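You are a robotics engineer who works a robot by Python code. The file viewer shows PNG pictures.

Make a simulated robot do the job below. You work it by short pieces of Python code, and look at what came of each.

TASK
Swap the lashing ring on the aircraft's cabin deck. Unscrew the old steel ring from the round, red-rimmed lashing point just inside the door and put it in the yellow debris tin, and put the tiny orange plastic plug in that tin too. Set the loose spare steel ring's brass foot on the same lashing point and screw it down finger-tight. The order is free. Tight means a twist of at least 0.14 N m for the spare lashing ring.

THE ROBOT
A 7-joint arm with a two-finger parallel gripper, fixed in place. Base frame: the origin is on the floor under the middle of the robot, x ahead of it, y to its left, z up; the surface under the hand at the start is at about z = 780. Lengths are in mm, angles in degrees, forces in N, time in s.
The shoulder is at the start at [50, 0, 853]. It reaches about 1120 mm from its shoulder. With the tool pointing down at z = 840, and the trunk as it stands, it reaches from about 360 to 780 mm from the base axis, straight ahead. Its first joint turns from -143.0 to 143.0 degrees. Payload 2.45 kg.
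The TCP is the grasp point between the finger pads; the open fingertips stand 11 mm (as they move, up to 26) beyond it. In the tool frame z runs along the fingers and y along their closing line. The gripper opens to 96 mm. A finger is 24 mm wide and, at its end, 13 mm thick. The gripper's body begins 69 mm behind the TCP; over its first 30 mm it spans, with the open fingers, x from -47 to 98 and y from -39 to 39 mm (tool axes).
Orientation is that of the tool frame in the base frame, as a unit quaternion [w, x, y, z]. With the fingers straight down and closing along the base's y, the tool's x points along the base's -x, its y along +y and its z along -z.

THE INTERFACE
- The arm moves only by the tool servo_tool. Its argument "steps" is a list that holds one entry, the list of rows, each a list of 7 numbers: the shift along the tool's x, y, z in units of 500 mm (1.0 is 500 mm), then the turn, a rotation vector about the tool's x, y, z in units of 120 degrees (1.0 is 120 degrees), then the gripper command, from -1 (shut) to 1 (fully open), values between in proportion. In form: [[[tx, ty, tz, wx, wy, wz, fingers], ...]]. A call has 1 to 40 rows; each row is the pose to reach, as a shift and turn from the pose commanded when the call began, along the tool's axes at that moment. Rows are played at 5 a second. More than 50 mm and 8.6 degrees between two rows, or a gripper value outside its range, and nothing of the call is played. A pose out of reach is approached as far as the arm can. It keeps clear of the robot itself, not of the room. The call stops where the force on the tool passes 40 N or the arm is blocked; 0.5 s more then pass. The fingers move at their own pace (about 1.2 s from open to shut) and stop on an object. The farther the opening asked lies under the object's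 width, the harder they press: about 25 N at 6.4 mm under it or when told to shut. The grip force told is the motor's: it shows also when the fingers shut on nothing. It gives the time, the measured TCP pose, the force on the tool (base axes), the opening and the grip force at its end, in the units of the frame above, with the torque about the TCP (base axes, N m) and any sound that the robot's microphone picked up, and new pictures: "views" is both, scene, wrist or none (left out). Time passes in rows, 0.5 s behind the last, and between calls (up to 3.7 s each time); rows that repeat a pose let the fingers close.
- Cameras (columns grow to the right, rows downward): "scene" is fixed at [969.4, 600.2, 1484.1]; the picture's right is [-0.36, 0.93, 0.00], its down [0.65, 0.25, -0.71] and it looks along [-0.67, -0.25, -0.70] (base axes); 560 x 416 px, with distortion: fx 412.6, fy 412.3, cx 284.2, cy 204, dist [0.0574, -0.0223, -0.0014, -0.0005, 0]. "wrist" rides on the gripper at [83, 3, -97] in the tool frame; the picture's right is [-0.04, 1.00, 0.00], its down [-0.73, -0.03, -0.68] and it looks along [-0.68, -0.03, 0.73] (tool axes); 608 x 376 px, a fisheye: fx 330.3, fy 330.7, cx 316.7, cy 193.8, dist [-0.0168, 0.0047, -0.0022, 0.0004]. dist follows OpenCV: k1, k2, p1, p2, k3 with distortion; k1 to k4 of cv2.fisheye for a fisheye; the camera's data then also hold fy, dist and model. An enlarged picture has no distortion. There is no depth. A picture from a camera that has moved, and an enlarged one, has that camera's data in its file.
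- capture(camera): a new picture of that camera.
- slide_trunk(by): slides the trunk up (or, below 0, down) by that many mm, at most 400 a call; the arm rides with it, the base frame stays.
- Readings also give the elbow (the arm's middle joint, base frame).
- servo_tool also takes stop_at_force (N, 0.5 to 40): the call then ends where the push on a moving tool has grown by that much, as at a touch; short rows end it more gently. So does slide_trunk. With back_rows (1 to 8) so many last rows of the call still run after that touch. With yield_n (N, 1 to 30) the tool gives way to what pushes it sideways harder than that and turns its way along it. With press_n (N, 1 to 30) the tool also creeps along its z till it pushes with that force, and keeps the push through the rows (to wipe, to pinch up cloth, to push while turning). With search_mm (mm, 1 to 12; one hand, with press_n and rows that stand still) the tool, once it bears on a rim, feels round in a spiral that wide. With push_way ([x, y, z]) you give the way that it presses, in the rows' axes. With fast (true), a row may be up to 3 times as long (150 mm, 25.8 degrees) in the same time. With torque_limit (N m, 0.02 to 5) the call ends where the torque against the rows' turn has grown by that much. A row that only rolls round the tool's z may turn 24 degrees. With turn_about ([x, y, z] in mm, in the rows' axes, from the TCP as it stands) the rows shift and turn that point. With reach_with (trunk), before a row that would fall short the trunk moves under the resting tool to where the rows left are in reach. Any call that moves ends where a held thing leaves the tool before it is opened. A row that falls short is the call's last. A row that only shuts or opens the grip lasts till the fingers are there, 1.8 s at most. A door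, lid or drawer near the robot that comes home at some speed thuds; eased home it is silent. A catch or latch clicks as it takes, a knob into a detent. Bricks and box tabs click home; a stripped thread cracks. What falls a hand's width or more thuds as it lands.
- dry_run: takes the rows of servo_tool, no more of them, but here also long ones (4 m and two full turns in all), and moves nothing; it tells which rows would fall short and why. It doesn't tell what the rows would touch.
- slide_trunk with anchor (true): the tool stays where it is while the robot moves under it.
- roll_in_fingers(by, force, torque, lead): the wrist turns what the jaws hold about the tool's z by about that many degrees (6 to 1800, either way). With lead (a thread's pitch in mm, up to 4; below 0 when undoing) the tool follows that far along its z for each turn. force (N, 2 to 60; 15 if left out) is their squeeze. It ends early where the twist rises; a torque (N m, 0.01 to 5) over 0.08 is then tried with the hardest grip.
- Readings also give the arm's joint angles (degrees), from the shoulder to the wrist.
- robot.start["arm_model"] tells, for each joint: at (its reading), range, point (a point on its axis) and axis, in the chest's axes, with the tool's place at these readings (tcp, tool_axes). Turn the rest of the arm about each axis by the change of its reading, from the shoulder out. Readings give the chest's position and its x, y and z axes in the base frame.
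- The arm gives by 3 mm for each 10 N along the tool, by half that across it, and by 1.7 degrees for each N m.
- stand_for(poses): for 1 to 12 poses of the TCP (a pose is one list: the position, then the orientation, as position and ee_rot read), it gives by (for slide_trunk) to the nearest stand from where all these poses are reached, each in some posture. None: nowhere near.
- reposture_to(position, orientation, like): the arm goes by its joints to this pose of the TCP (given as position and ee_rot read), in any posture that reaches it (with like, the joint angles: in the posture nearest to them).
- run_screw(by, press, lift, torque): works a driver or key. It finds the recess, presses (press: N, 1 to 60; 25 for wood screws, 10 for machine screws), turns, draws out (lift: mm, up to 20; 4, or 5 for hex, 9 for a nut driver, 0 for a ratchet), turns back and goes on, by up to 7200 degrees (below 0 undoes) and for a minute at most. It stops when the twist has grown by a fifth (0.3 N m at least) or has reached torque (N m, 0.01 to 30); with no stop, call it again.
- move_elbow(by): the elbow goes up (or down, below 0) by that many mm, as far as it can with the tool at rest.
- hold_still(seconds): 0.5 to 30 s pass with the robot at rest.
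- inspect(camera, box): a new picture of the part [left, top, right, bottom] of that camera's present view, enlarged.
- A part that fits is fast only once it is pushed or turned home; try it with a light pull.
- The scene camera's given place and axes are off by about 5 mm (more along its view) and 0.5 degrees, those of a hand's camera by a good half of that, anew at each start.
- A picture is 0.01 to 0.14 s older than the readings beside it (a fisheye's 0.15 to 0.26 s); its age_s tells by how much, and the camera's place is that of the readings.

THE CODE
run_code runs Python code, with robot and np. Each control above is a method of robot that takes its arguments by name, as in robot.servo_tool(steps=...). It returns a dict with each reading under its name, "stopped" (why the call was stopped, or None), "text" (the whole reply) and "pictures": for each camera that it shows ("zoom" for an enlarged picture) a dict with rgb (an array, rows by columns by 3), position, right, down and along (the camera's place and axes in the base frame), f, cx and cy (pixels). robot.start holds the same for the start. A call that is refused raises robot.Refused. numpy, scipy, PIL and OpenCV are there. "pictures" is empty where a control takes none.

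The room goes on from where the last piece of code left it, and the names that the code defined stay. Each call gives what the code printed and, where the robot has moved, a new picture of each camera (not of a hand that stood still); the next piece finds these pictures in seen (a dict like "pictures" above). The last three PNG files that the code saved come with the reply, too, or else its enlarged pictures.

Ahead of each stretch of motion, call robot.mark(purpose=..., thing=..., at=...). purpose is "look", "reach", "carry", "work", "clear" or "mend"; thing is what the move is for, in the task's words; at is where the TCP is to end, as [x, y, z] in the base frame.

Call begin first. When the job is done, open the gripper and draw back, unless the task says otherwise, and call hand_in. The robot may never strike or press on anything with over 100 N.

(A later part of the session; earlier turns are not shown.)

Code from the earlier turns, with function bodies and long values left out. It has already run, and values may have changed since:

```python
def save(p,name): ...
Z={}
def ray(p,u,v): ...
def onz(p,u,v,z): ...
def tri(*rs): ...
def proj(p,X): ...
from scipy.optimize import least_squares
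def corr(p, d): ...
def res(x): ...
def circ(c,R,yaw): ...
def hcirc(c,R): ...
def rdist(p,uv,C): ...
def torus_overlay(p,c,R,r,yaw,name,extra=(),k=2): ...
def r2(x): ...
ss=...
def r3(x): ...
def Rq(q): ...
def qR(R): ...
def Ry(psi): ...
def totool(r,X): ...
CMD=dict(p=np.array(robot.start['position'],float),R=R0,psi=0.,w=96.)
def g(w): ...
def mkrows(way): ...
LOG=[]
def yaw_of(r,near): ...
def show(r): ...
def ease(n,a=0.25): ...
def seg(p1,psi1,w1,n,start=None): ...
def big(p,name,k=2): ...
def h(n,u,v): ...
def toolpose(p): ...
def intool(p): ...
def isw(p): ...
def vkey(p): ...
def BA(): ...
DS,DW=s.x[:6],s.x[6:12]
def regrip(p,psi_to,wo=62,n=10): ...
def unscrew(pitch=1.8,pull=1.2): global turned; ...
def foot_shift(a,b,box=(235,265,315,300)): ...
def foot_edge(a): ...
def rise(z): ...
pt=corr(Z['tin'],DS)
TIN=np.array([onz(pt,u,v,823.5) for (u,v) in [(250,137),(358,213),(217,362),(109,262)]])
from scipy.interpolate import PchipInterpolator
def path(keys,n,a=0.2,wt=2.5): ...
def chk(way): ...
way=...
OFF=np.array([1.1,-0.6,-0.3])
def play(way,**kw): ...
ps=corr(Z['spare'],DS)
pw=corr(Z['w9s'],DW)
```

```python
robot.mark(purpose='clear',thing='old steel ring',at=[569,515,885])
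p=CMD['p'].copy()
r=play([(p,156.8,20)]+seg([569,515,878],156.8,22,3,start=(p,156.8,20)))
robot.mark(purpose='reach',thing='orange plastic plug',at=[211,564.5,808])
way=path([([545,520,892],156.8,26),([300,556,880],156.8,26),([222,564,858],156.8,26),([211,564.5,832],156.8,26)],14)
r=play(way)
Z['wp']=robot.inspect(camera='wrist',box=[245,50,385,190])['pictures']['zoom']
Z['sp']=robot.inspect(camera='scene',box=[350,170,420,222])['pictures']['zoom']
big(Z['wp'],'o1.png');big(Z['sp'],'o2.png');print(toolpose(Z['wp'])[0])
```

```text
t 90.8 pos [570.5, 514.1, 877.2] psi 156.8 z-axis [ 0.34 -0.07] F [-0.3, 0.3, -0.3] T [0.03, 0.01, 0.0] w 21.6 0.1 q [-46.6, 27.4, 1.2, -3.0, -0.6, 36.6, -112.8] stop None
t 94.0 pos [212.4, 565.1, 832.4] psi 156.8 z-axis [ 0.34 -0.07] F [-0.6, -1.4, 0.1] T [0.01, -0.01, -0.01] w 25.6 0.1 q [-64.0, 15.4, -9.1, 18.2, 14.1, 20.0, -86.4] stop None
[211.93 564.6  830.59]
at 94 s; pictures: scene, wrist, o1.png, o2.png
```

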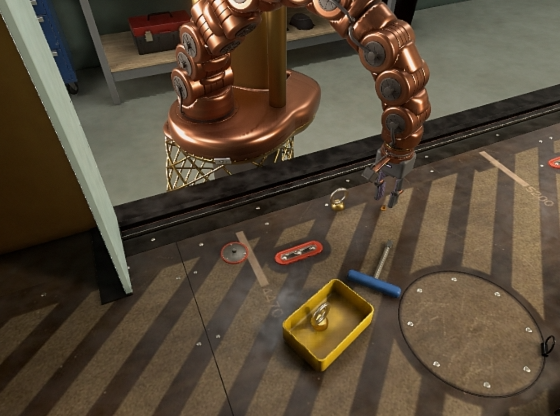

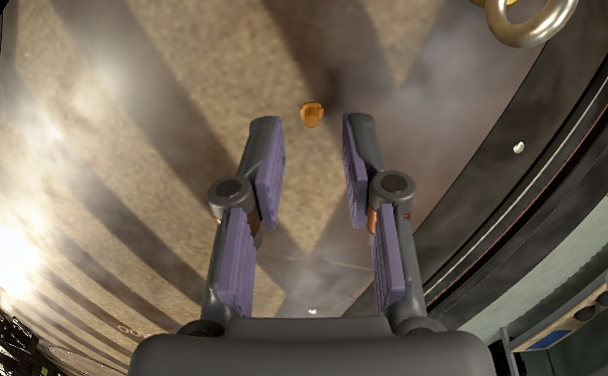

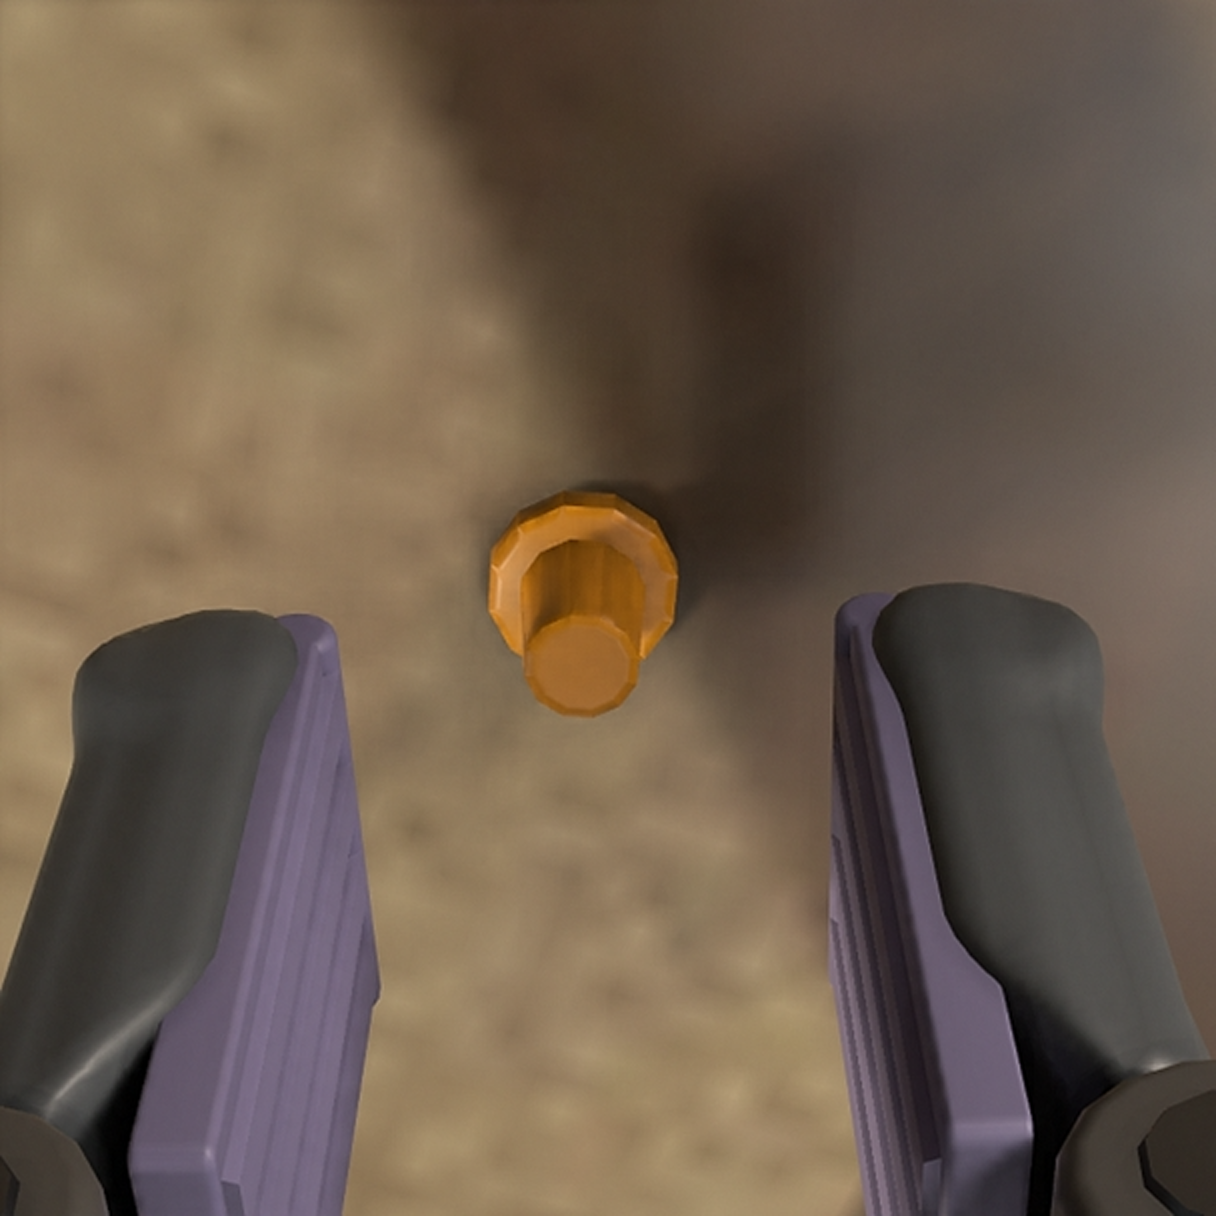

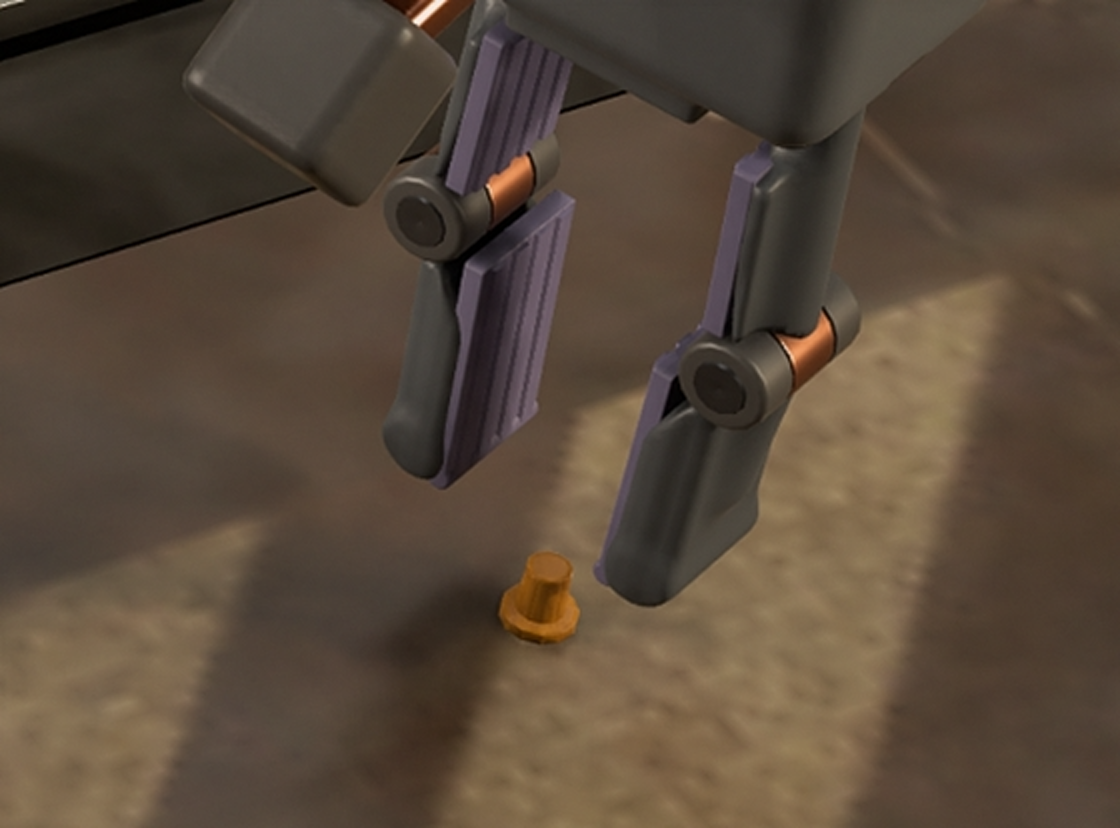

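```python
ps=corr(Z['sp'],DS);pw=corr(Z['wp'],DW);tp,tR=toolpose(Z['wp'])
for n,a,b in [('top',(548,567),(582,667)),('flange top',(540,608),(583,585)),('tip +y',(445,487),(845,603)),('tip -y',(597,577),(331,622))]:
    X,e=tri(ray(ps,*h('',*a)[1:]),ray(pw,*h('',*b)[1:]));print(n,X,tR.T@(X-tp),e)
X=onz(pw,*h('',490,580)[1:],781);X2=onz(pw,*h('',678,575)[1:],781);print(np.linalg.norm(X-X2))
X=onz(pw,*h('',525,667)[1:],790);X2=onz(pw,*h('',639,665)[1:],790);print(np.linalg.norm(X-X2))
Z['wp2']=robot.inspect(camera='wrist',box=[450,0,600,165])['pictures']['zoom'];big(Z['wp2'],'o1.png')
```

```text
top [213.46 564.76 790.16] [ 1.09 -0.71 40.44] [0.3348499261785762, 0.33484992617836545]
flange top [213.86 564.77 781.55] [ 1.4  -0.88 49.05] [0.03192294070076744, 0.03192294070069402]
tip +y [218.65 547.26 805.51] [12.86 13.29 25.15] [0.0639269390620313, 0.06392693906216577]
tip -y [228.07 572.25 803.71] [ 11.63 -13.38  26.96] [0.16956864990383988, 0.16956864990388582]
11.437050936454403
6.670252773471837
at 94 s; pictures: o1.png
```

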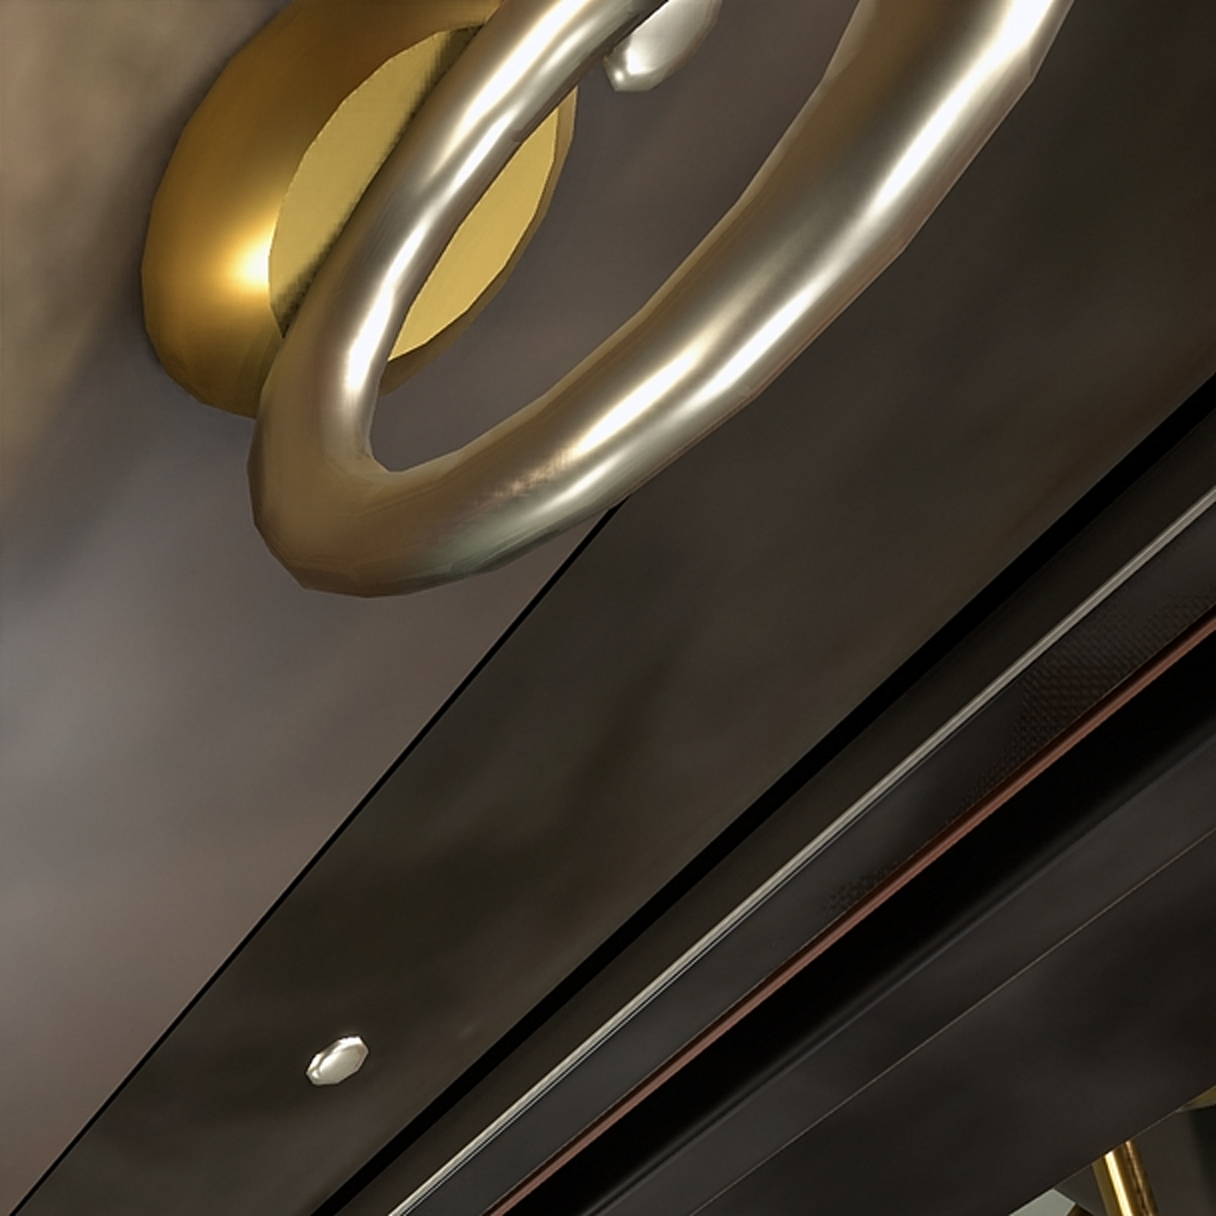

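```python
robot.mark(purpose='reach',thing='orange plastic plug',at=[211.6,565,811])
P1=np.array([211.55,565.0,811.0])
r=play(seg(P1,156.8,16,4)+[(P1,156.8,3.0)])
Z['wp']=robot.inspect(camera='wrist',box=[245,70,385,210])['pictures']['zoom']
Z['sp']=robot.inspect(camera='scene',box=[350,175,420,227])['pictures']['zoom']
big(Z['wp'],'o1.png');big(Z['sp'],'o2.png');print(toolpose(Z['wp'])[0])
```

```text
t 96.1 pos [212.5, 564.4, 810.3] psi 156.7 z-axis [0.16 0.2 ] F [-0.4, -0.1, -0.1] T [-0.02, 0.02, -0.03] w 7.5 14.3 q [-64.2, 16.0, -9.0, 18.6, 14.3, 19.0, -86.8] stop None
[212.12 565.47 811.4 ]
at 96 s; pictures: scene, wrist, o1.png, o2.png
```

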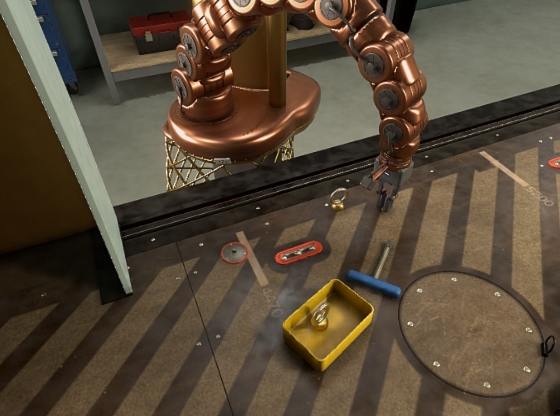

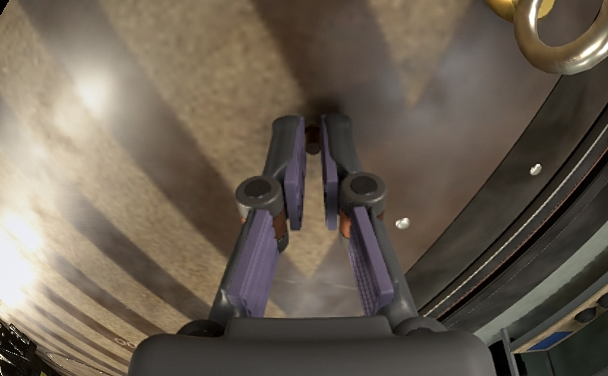

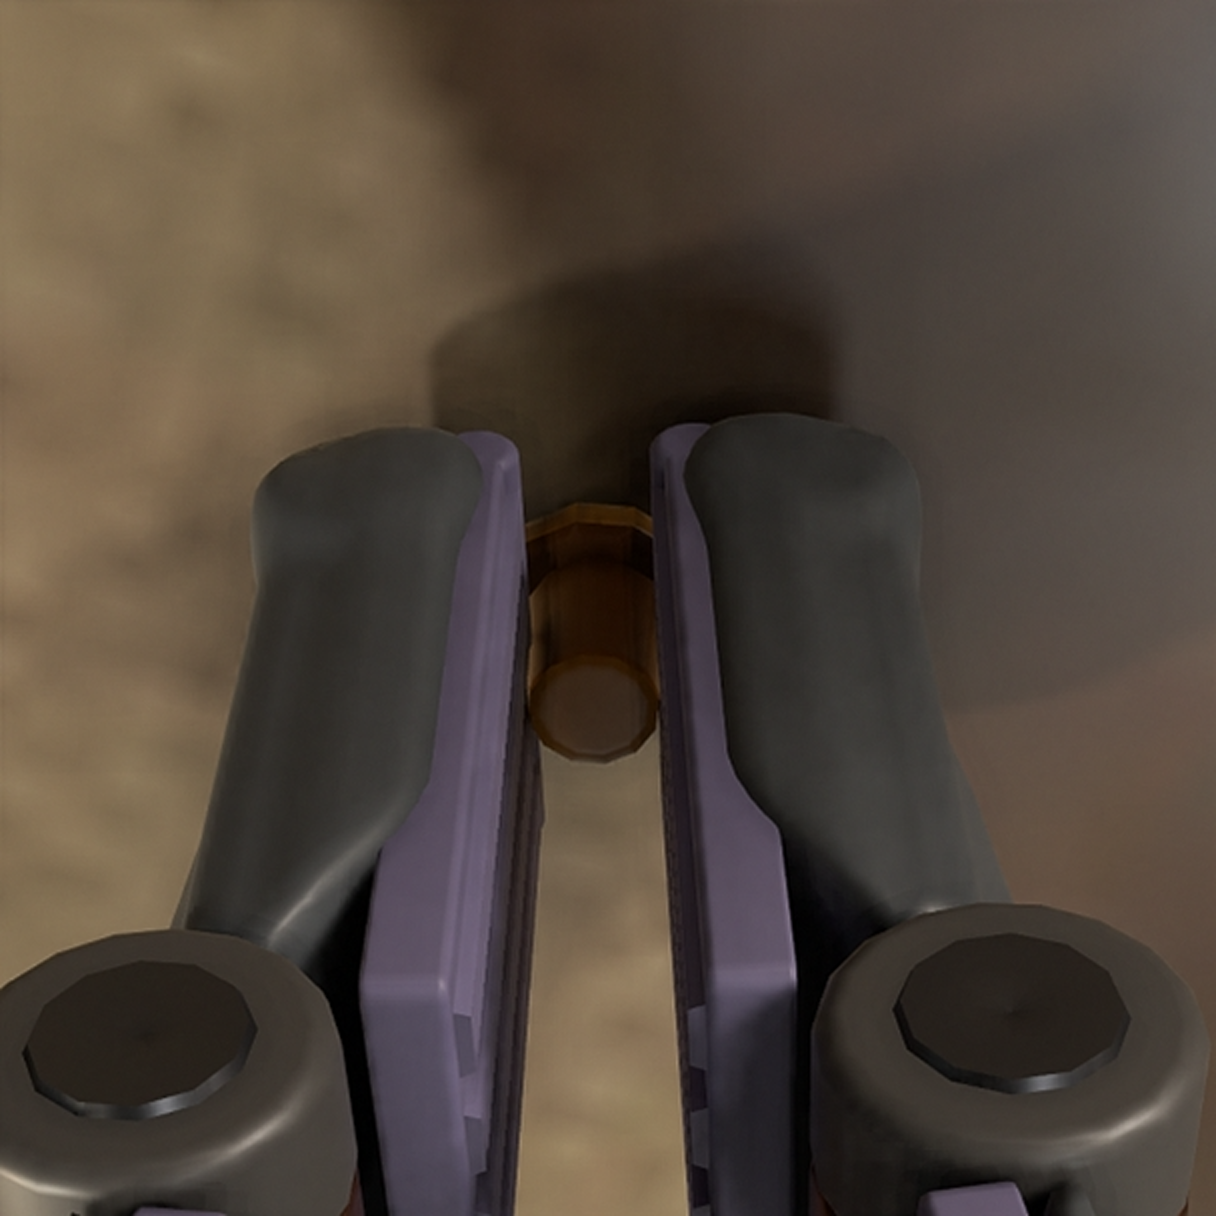

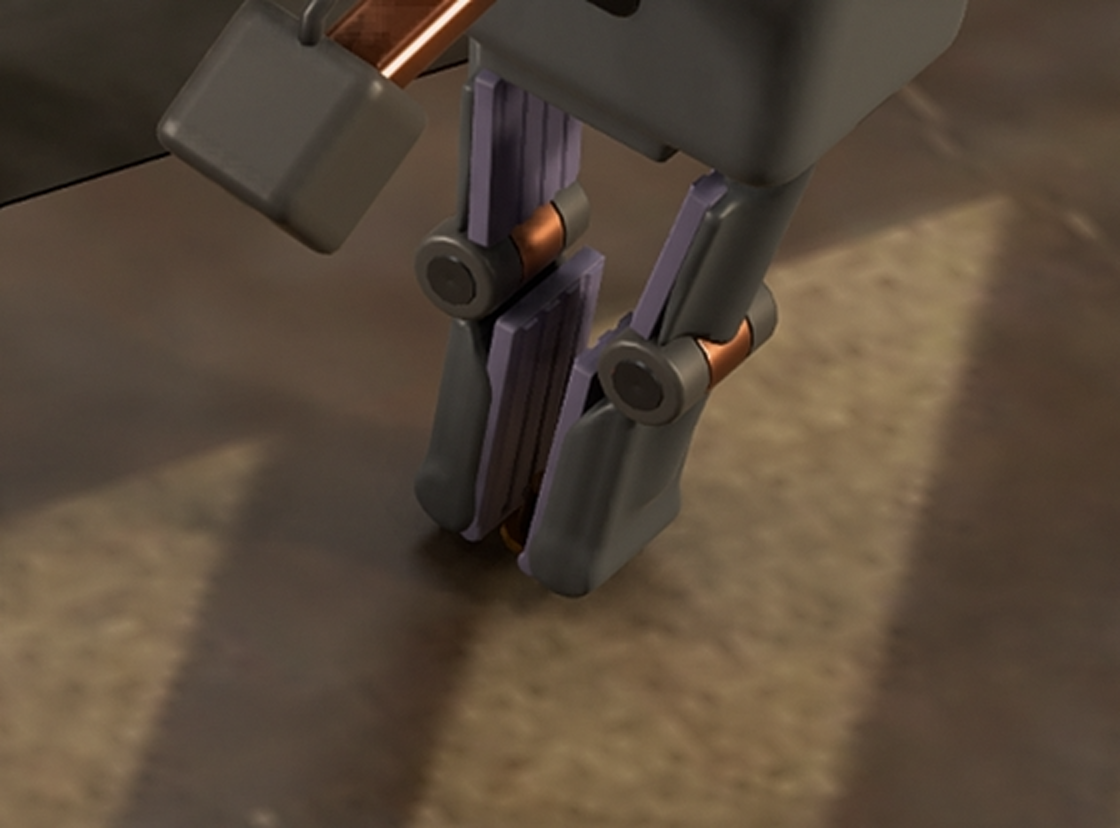

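```python
way=path([([213,565,830],156.8,3),([260,563,862],156.8,3),([440,552,878],156.8,3),([517,548,876],156.8,3),([528,547.5,850],156.8,3),([528,547.5,814],156.8,3)],19)
d=robot.dry_run(steps=[mkrows(way)])['text'];print(d);print(np.round([w[0] for w in way],1))
if 'every row' in d:
    robot.mark(purpose='carry',thing='orange plastic plug',at=[528,547.5,814])
    r=play(way)
    Z['wp']=robot.inspect(camera='wrist',box=[215,30,415,230])['pictures']['zoom']
    Z['sp']=robot.inspect(camera='scene',box=[275,260,395,380])['pictures']['zoom']
    big(Z['wp'],'o1.png');big(Z['sp'],'o2.png');print(toolpose(Z['wp'])[0])
```

```text
every row is in reach
[[211.6 565.  814.8]
 [212.2 565.  823.5]
 [215.2 564.9 835.5]
 [232.4 564.2 850.6]
 [257.3 563.1 861.4]
 [282.2 561.8 866.1]
 [311.  560.1 870. ]
 [342.2 558.1 873.3]
 [374.4 556.  875.7]
 [405.8 554.  877.3]
 [435.1 552.3 878. ]
 [463.7 550.7 877.9]
 [492.3 549.2 877.3]
 [513.7 548.2 876.3]
 [525.1 547.6 864.5]
 [528.  547.5 843.1]
 [528.  547.5 828. ]
 [528.  547.5 818.1]
 [528.  547.5 814. ]]
t 100.2 pos [529.2, 548.0, 813.9] psi 156.7 z-axis [0.16 0.2 ] F [0.5, -0.1, 1.6] T [0.02, 0.0, -0.03] w 7.5 14.6 q [-47.2, 26.2, -1.1, 2.0, 0.5, 31.0, -107.4] stop None
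[529.21 546.88 813.53]
at 100 s; pictures: scene, wrist, o1.png, o2.png
```

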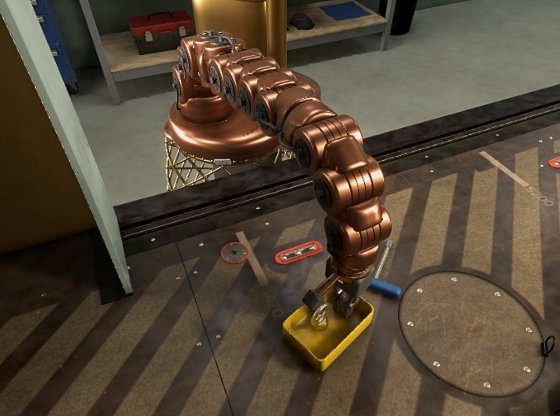

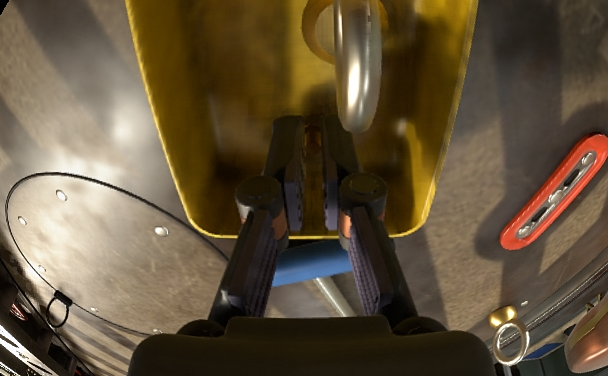

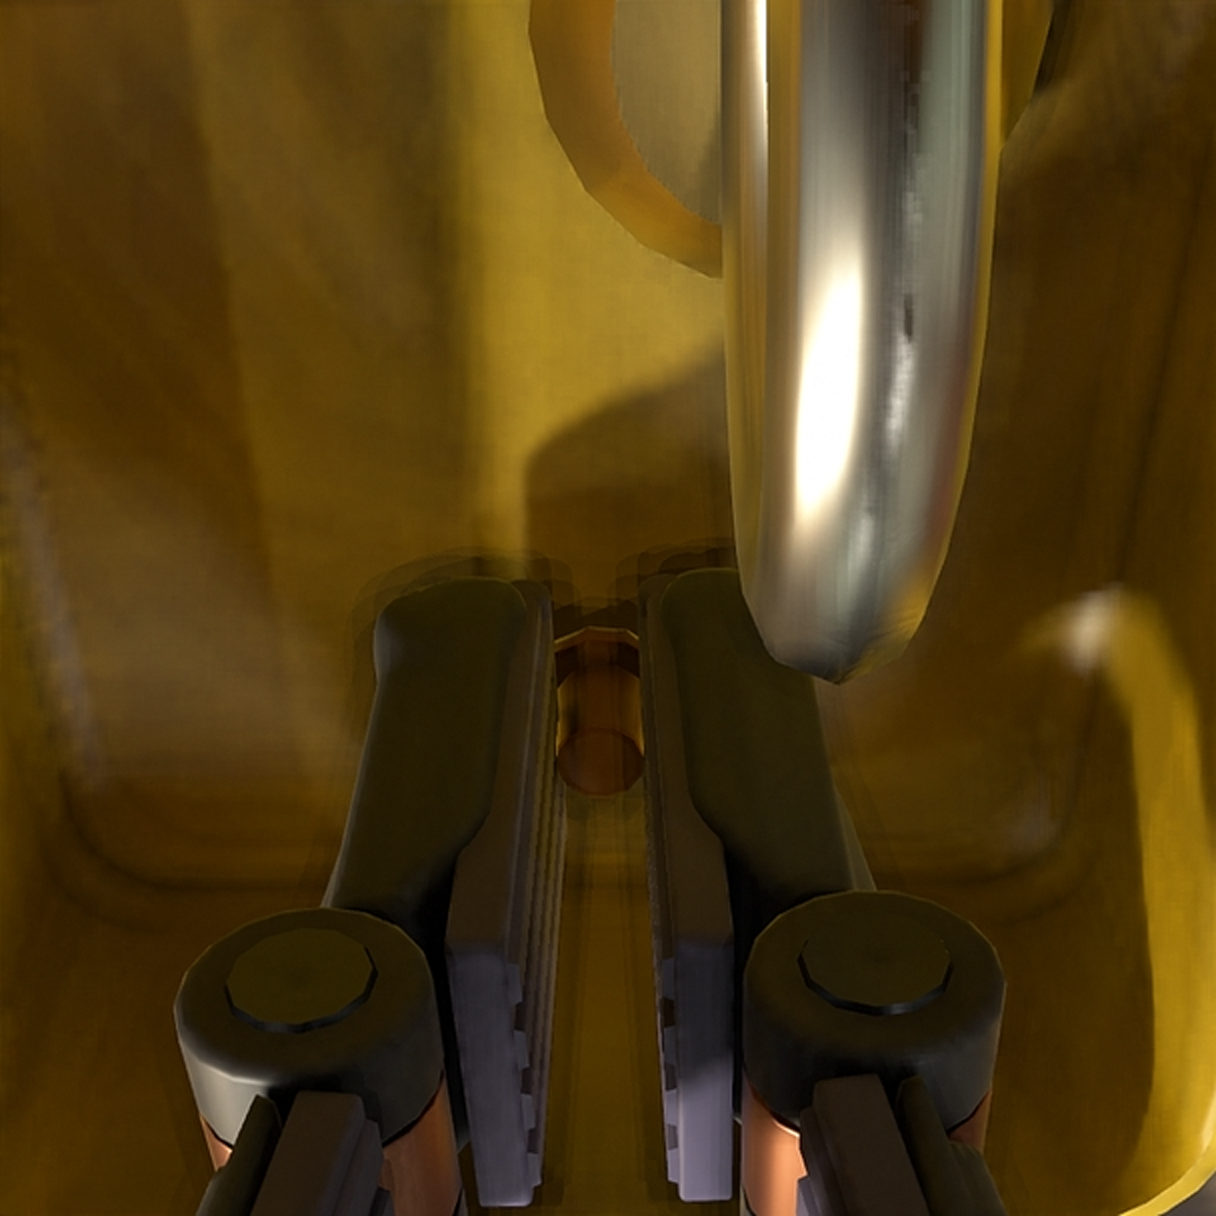

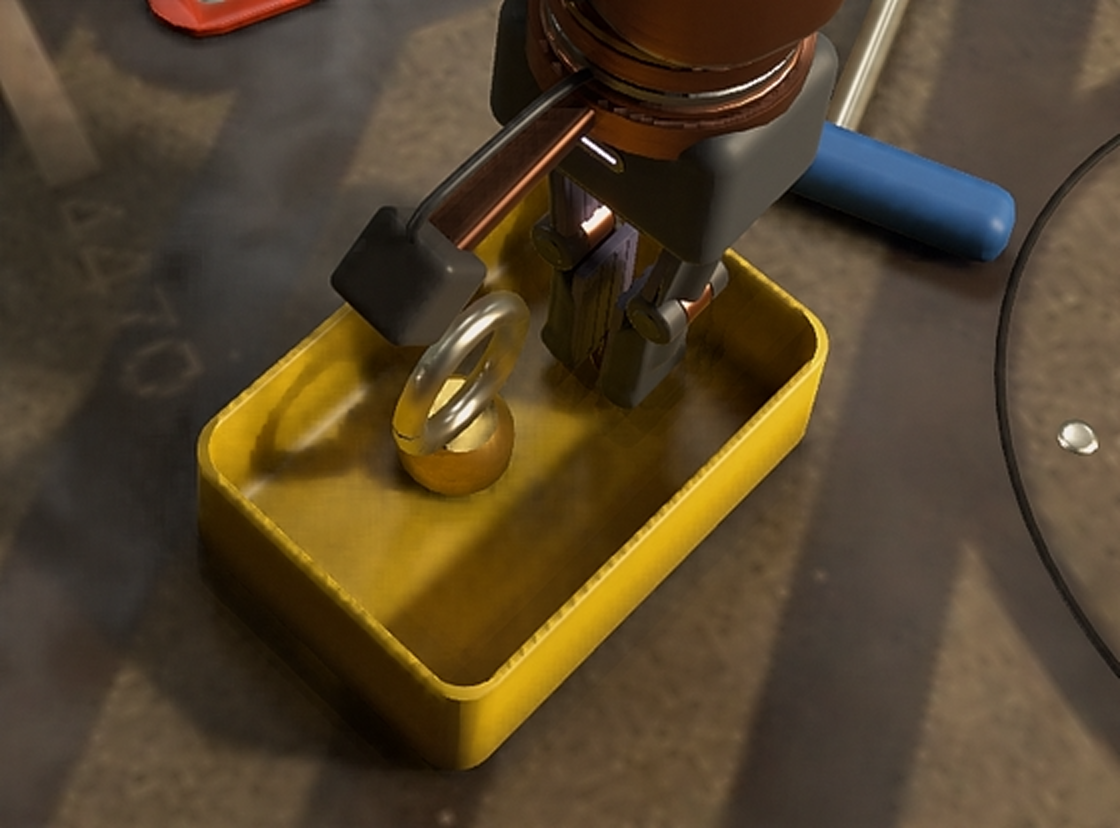

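```python
Z['w11']=robot.inspect(camera='wrist',box=[470,295,550,375])['pictures']['zoom']
ps=corr(Z['spare'],DS);pa=corr(Z['w9s'],DW);pb=corr(Z['wp2'],DW)
sa=[h('',*u)[1:] for u in [(702,725),(722,763),(772,758),(830,720),(885,667),(947,570),(980,495),(975,455),(925,450),(865,483),(800,550),(735,640),(845,580),(800,640),(860,600),(900,520)]]
sb=[h('',*u)[1:] for u in [(248,470),(303,588),(380,597),(490,573),(630,495),(750,402),(900,255),(1035,80),(290,335),(385,150),(500,440),(650,298),(755,178),(830,60),(372,420),(440,275),(530,135)]]
def r3(x):
    C=circ(x[:3],x[4],x[3]);return [rdist(ps,u,C)-x[5] for u in ss]+[(rdist(pa,u,C)-x[5])*.5 for u in sa]+[rdist(pb,u,C)-x[5] for u in sb]
s=least_squares(r3,[250,460,820,-45,20.7,4.3],diff_step=1e-4,loss='soft_l1',f_scale=.4);print(s.x,s.cost);SP=s.x
torus_overlay(pb,SP[:3],SP[4],SP[5],SP[3],'o1.png',k=1)
torus_overlay(corr(Z['w11'],DW),SP[:3],SP[4],SP[5],SP[3],'o2.png',k=1)
torus_overlay(ps,SP[:3],SP[4],SP[5],SP[3],'o3.png')
```

```text
[246.59 459.04 814.03 -45.87  20.51   4.28] 7.394219199175868
at 100 s; pictures: o1.png, o2.png, o3.png
```

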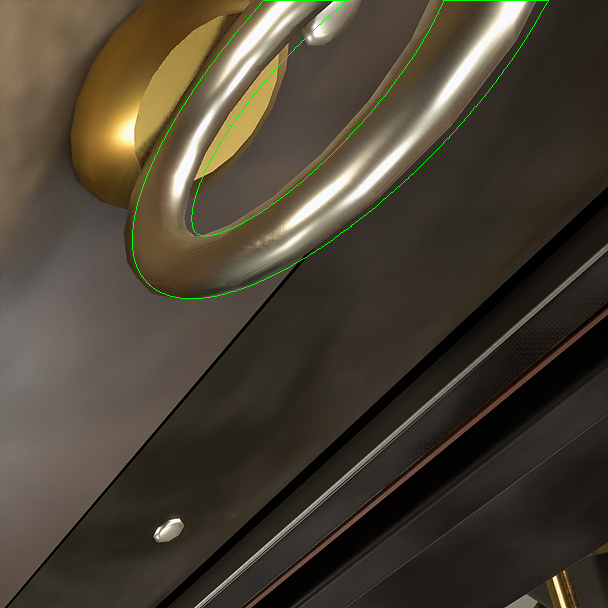

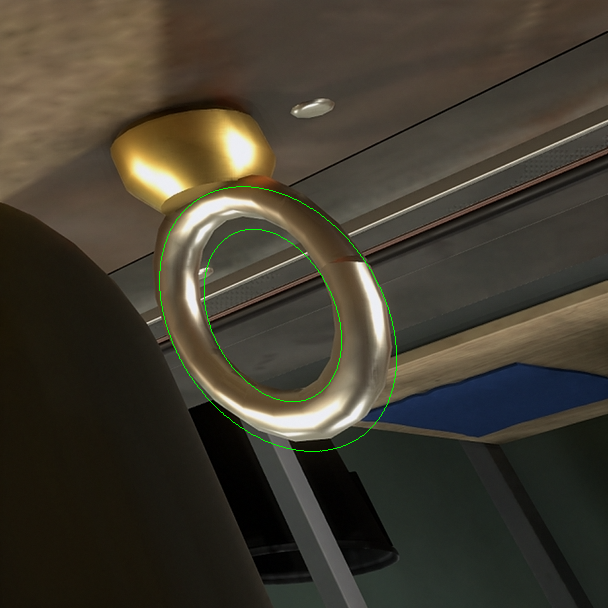

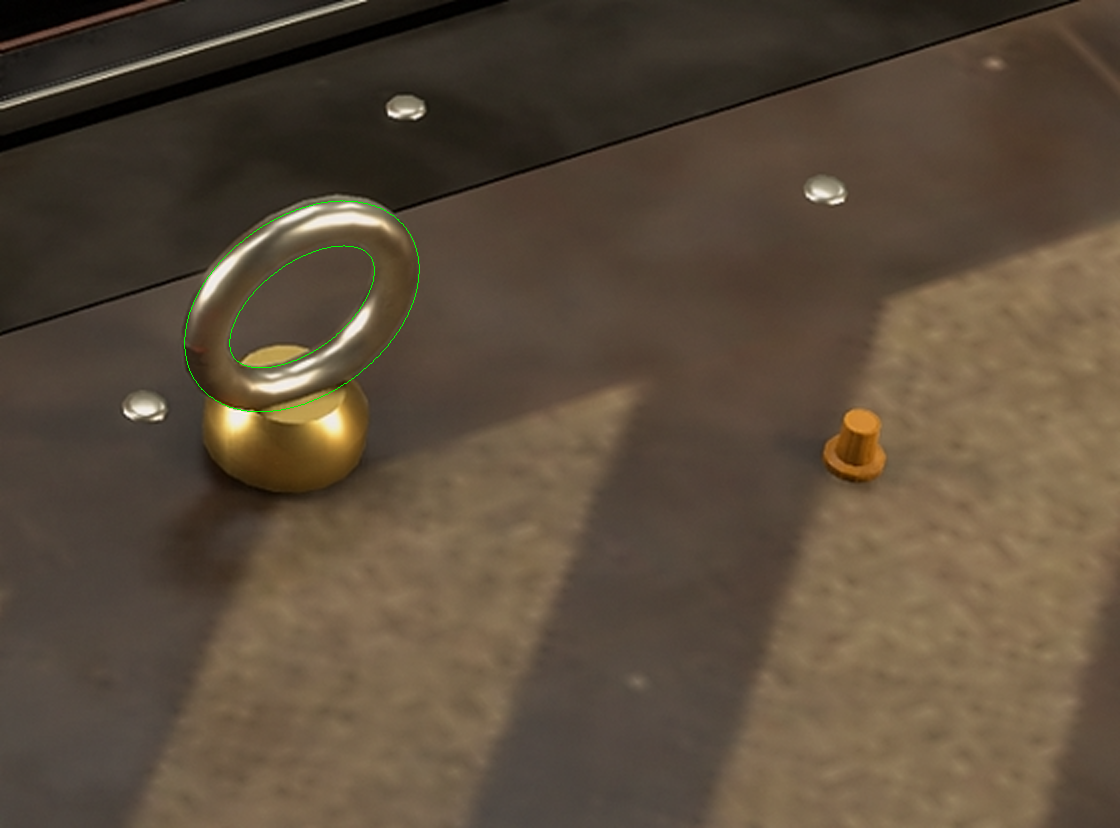

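```python
robot.mark(purpose='clear',thing='orange plastic plug',at=[527,547.5,865])
p=CMD['p'].copy()
r=play([(p,156.8,19)]+seg([527,547.5,866],156.8,20,4,start=(p,156.8,19)))
robot.mark(purpose='reach',thing='spare steel ring',at=[248.5,460.5,836])
way=path([([505,543,884],155,24),([300,478,890],138,34),([248,460.5,876],134.5,34)],12)
r=play(way)
Z['w12']=robot.inspect(camera='wrist',box=[230,30,410,210])['pictures']['zoom']
Z['s12']=robot.inspect(camera='scene',box=[300,160,380,220])['pictures']['zoom']
Z['st']=robot.inspect(camera='scene',box=[275,270,385,375])['pictures']['zoom']
big(Z['w12'],'o1.png');big(Z['s12'],'o2.png');big(Z['st'],'o3.png');print(toolpose(Z['w12'])[0])
```

```text
t 101.9 pos [527.4, 548.0, 865.6] psi 156.7 z-axis [0.27 0.18] F [0.0, 0.0, -0.1] T [-0.02, -0.01, 0.0] w 18.8 0.0 q [-46.5, 25.9, -1.5, 0.0, 0.7, 34.0, -107.1] stop None
t 104.7 pos [249.4, 460.3, 875.9] psi 134.4 z-axis [ 0.42 -0.18] F [0.2, 0.3, 1.0] T [-0.01, 0.03, 0.0] w 33.7 0.2 q [-62.6, 10.1, -5.0, 24.1, 10.3, 17.8, -73.0] stop None
[248.53 459.87 877.98]
at 105 s; pictures: scene, wrist, o1.png, o2.png, o3.png
```

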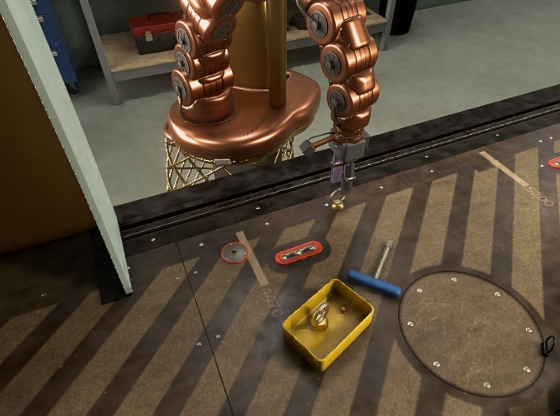

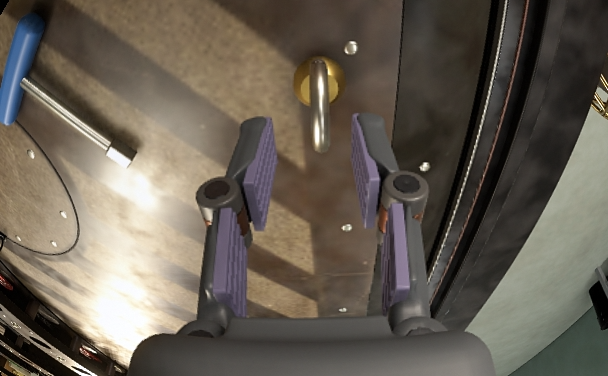

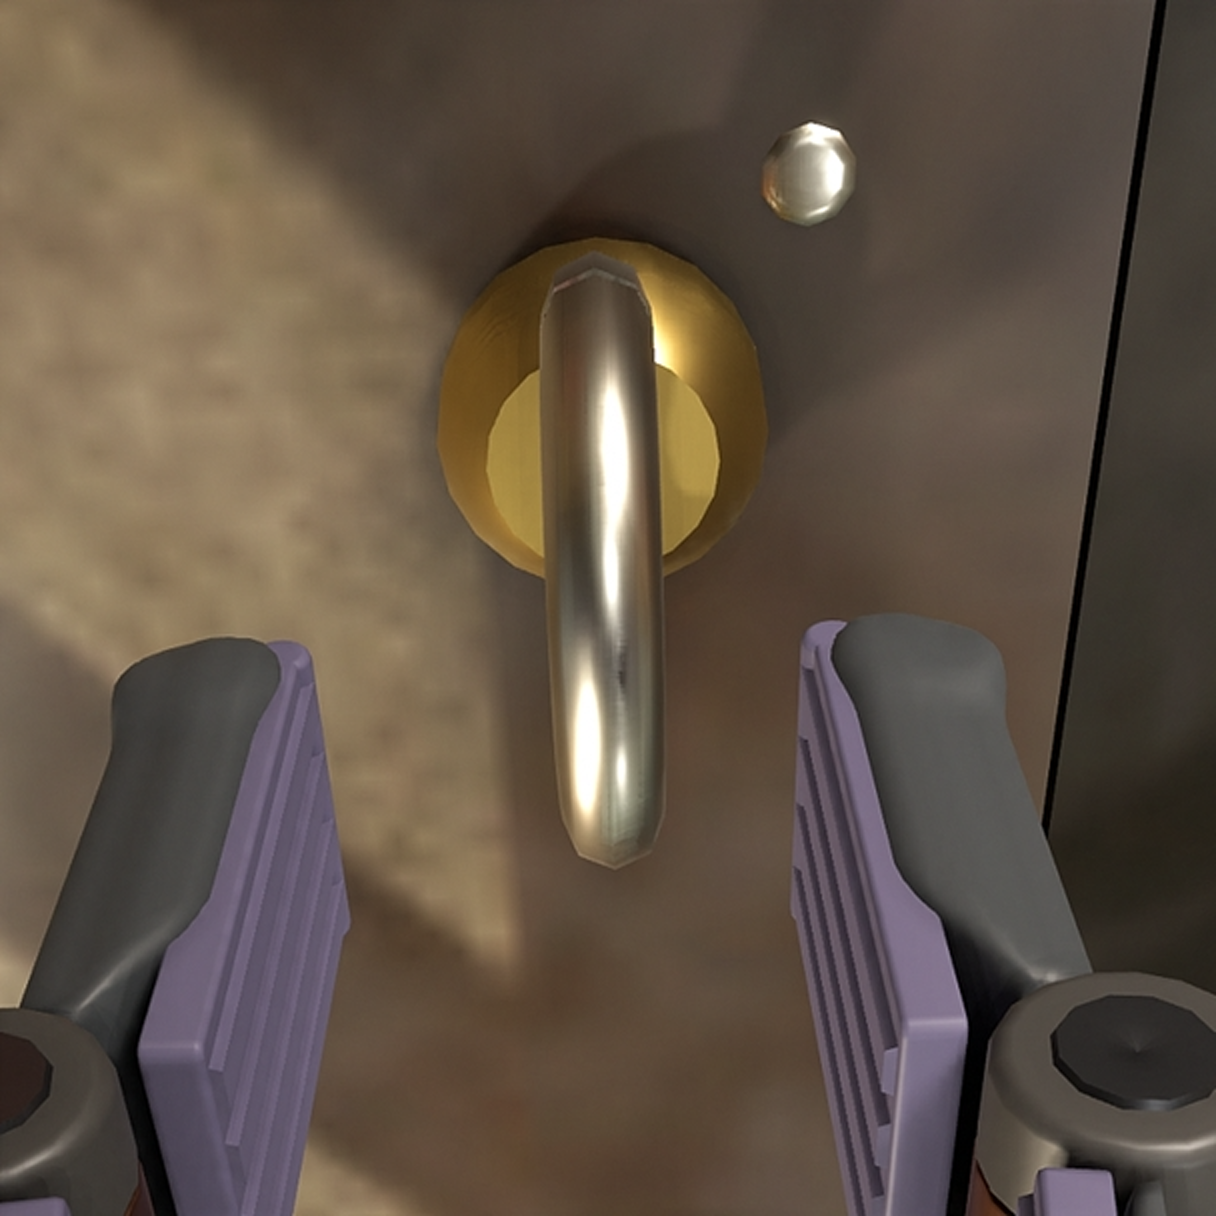

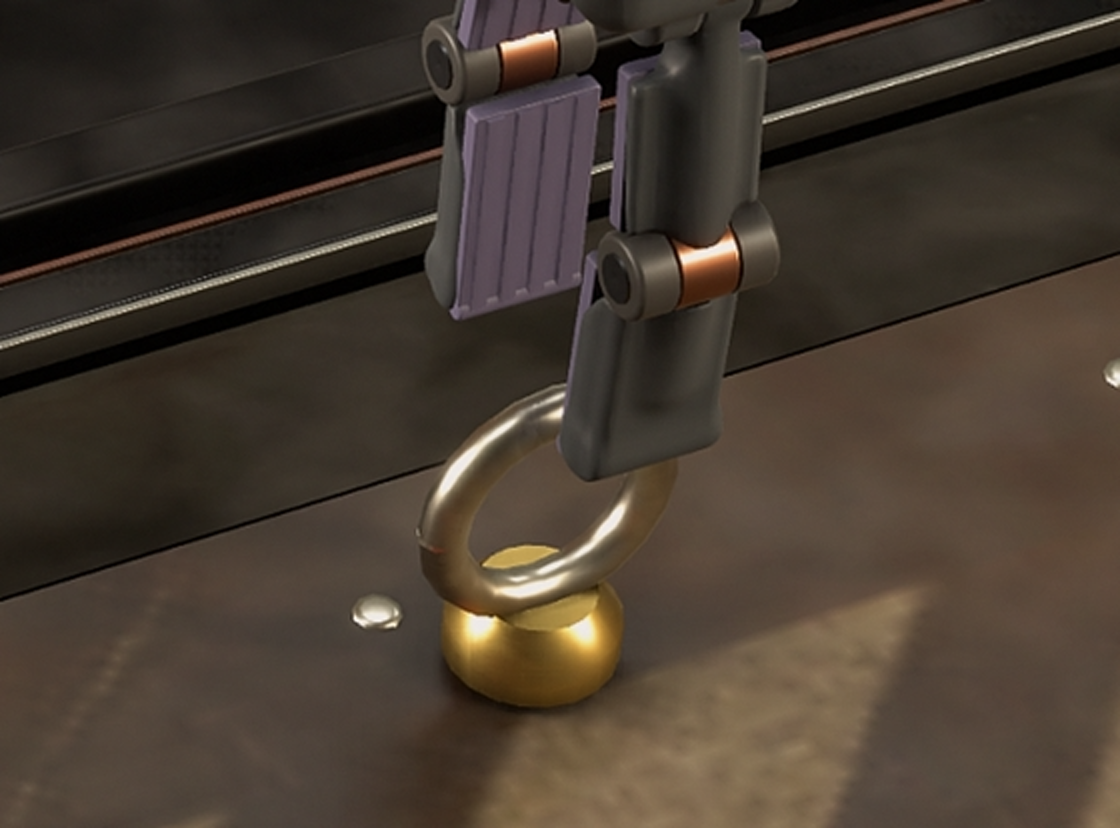

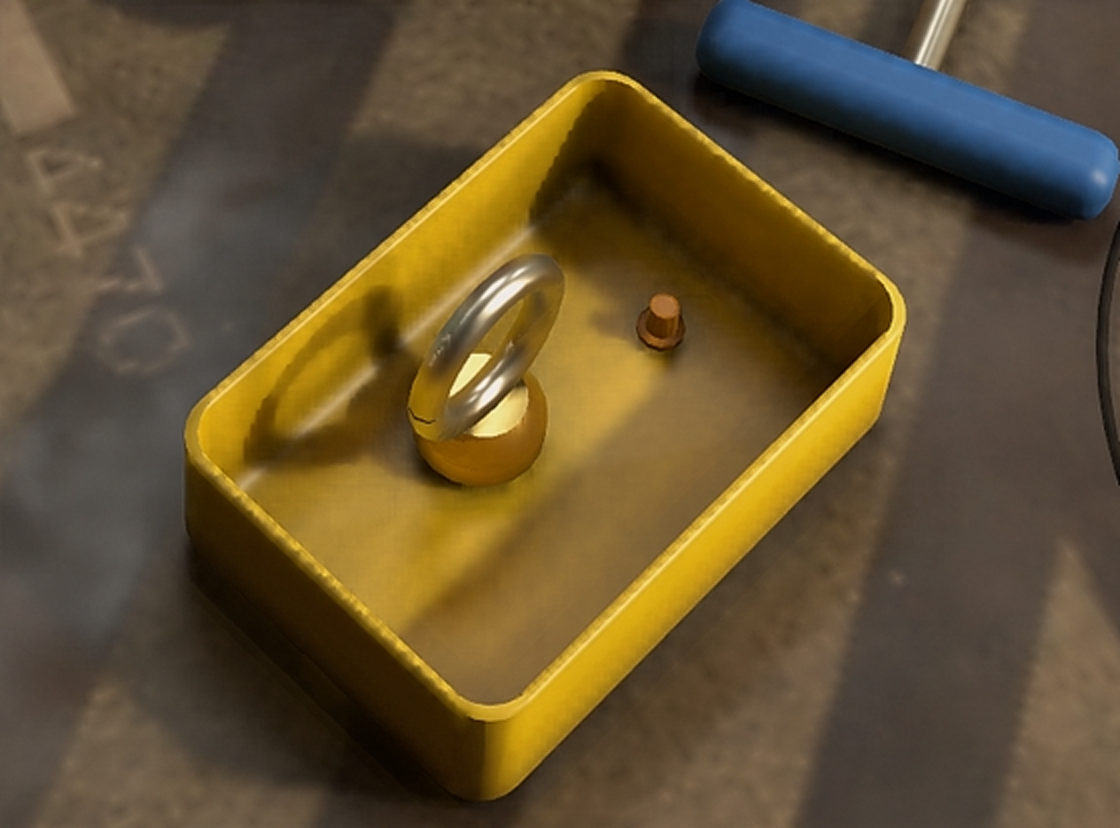

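```python
def inT(n,u,v,zt):
    p=corr(intool(Z[n]),DW);o,d=ray(p,*h('',u,v)[1:]);return o+d*(zt-o[2])/d[2]
for n,zt,L,Rr in [('w2',38,(468,365),(729,358)),('w1',80.3,(475,463),(708,457)),('w12',79.3,(486,470),(720,464))]:
    a,b=inT(n,*L,zt),inT(n,*Rr,zt);print(n,(a+b)/2,np.linalg.norm(a-b))
def ringfit(n,pts,zc):
    p=corr(intool(Z[n]),DW);uv=[h('',*u)[1:] for u in pts]
    def rr(x):
        C=circ(x[:3],20.7,x[3]);return [rdist(p,u,C)-x[4] for u in uv]+[(x[2]-zc)/3]
    s=least_squares(rr,[0.1,0.1,zc,0.1,4.3],diff_step=1e-3,x_scale=1,method='lm' if 0 else 'trf',jac='3-point');return s.x,s.cost
th=np.linspace(0,2*np.pi,2880,endpoint=False)
print(ringfit('w2',[(580,161),(609,848),(516,250),(512,400),(517,550),(537,720),(647,240),(654,400),(662,570),(667,730)],17.7))
print(ringfit('w1',[(578,246),(603,868),(522,330),(521,450),(526,600),(538,760),(636,330),(642,450),(648,600),(652,760)],60))
print(ringfit('w12',[(596,252),(615,869),(541,330),(541,450),(546,600),(556,760),(654,330),(659,450),(663,600),(666,760)],59))
ps=corr(Z['s12'],DS);pw=corr(Z['w12'],DW);tp,tR=toolpose(Z['w12'])
for n,a,b in [('rivet',(377,612),(809,174)),('disc',(540,587),(603,467)),('tip +y',(457,318),(808,630))]:
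    X,e=tri(ray(ps,*h('',*a)[1:]),ray(pw,*h('',*b)[1:]));print(n,X,tR.T@(X-tp),e)
```

```text
w2 [ 1.44 -0.2  38.  ] 21.43708076733625
w1 [ 0.05  2.23 80.3 ] 21.618878433611027
w12 [-0.21  3.28 79.3 ] 21.640611371043143
(array([ 0.49, -0.06, 17.91, -0.91,  4.3 ]), np.float64(0.04295007119655989))
(array([-0.41,  2.02, 59.88, -0.35,  4.55]), np.float64(0.0208683933226297))
(array([-0.37,  3.33, 59.14, -0.04,  4.37]), np.float64(0.008981445916819363))
rivet [244.86 430.4  776.02] [ 17.92  23.68 101.96] [0.36664094705236266, 0.3666409470523223]
disc [244.92 459.3  792.46] [-2.58  3.32 85.49] [0.4363011916796363, 0.4363011916797316]
tip +y [244.26 439.38 849.22] [11.48 17.51 28.74] [0.8584163932560589, 0.8584163932560629]
at 105 s; pictures: none, as the robot has not moved
```

```python
robot.mark(purpose='reach',thing='spare steel ring',at=[245.3,458.7,835])
r=play(seg([245.3,458.65,834.9],134.5,20,4))
Z['w13']=robot.inspect(camera='wrist',box=[215,70,415,270])['pictures']['zoom']
Z['s13']=robot.inspect(camera='scene',box=[300,165,380,225])['pictures']['zoom']
big(Z['w13'],'o1.png');big(Z['s13'],'o2.png');print(toolpose(Z['w13'])[0])
```

```text
t 106.3 pos [247.0, 458.2, 833.1] psi 134.5 z-axis [-0.11  0.04] F [-0.1, -1.1, -0.3] T [-0.03, -0.02, 0.02] w 20.1 0.1 q [-63.3, 11.2, -4.5, 25.1, 10.4, 15.5, -73.4] stop None
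[244.85 458.36 835.02]
at 106 s; pictures: scene, wrist, o1.png, o2.png
```

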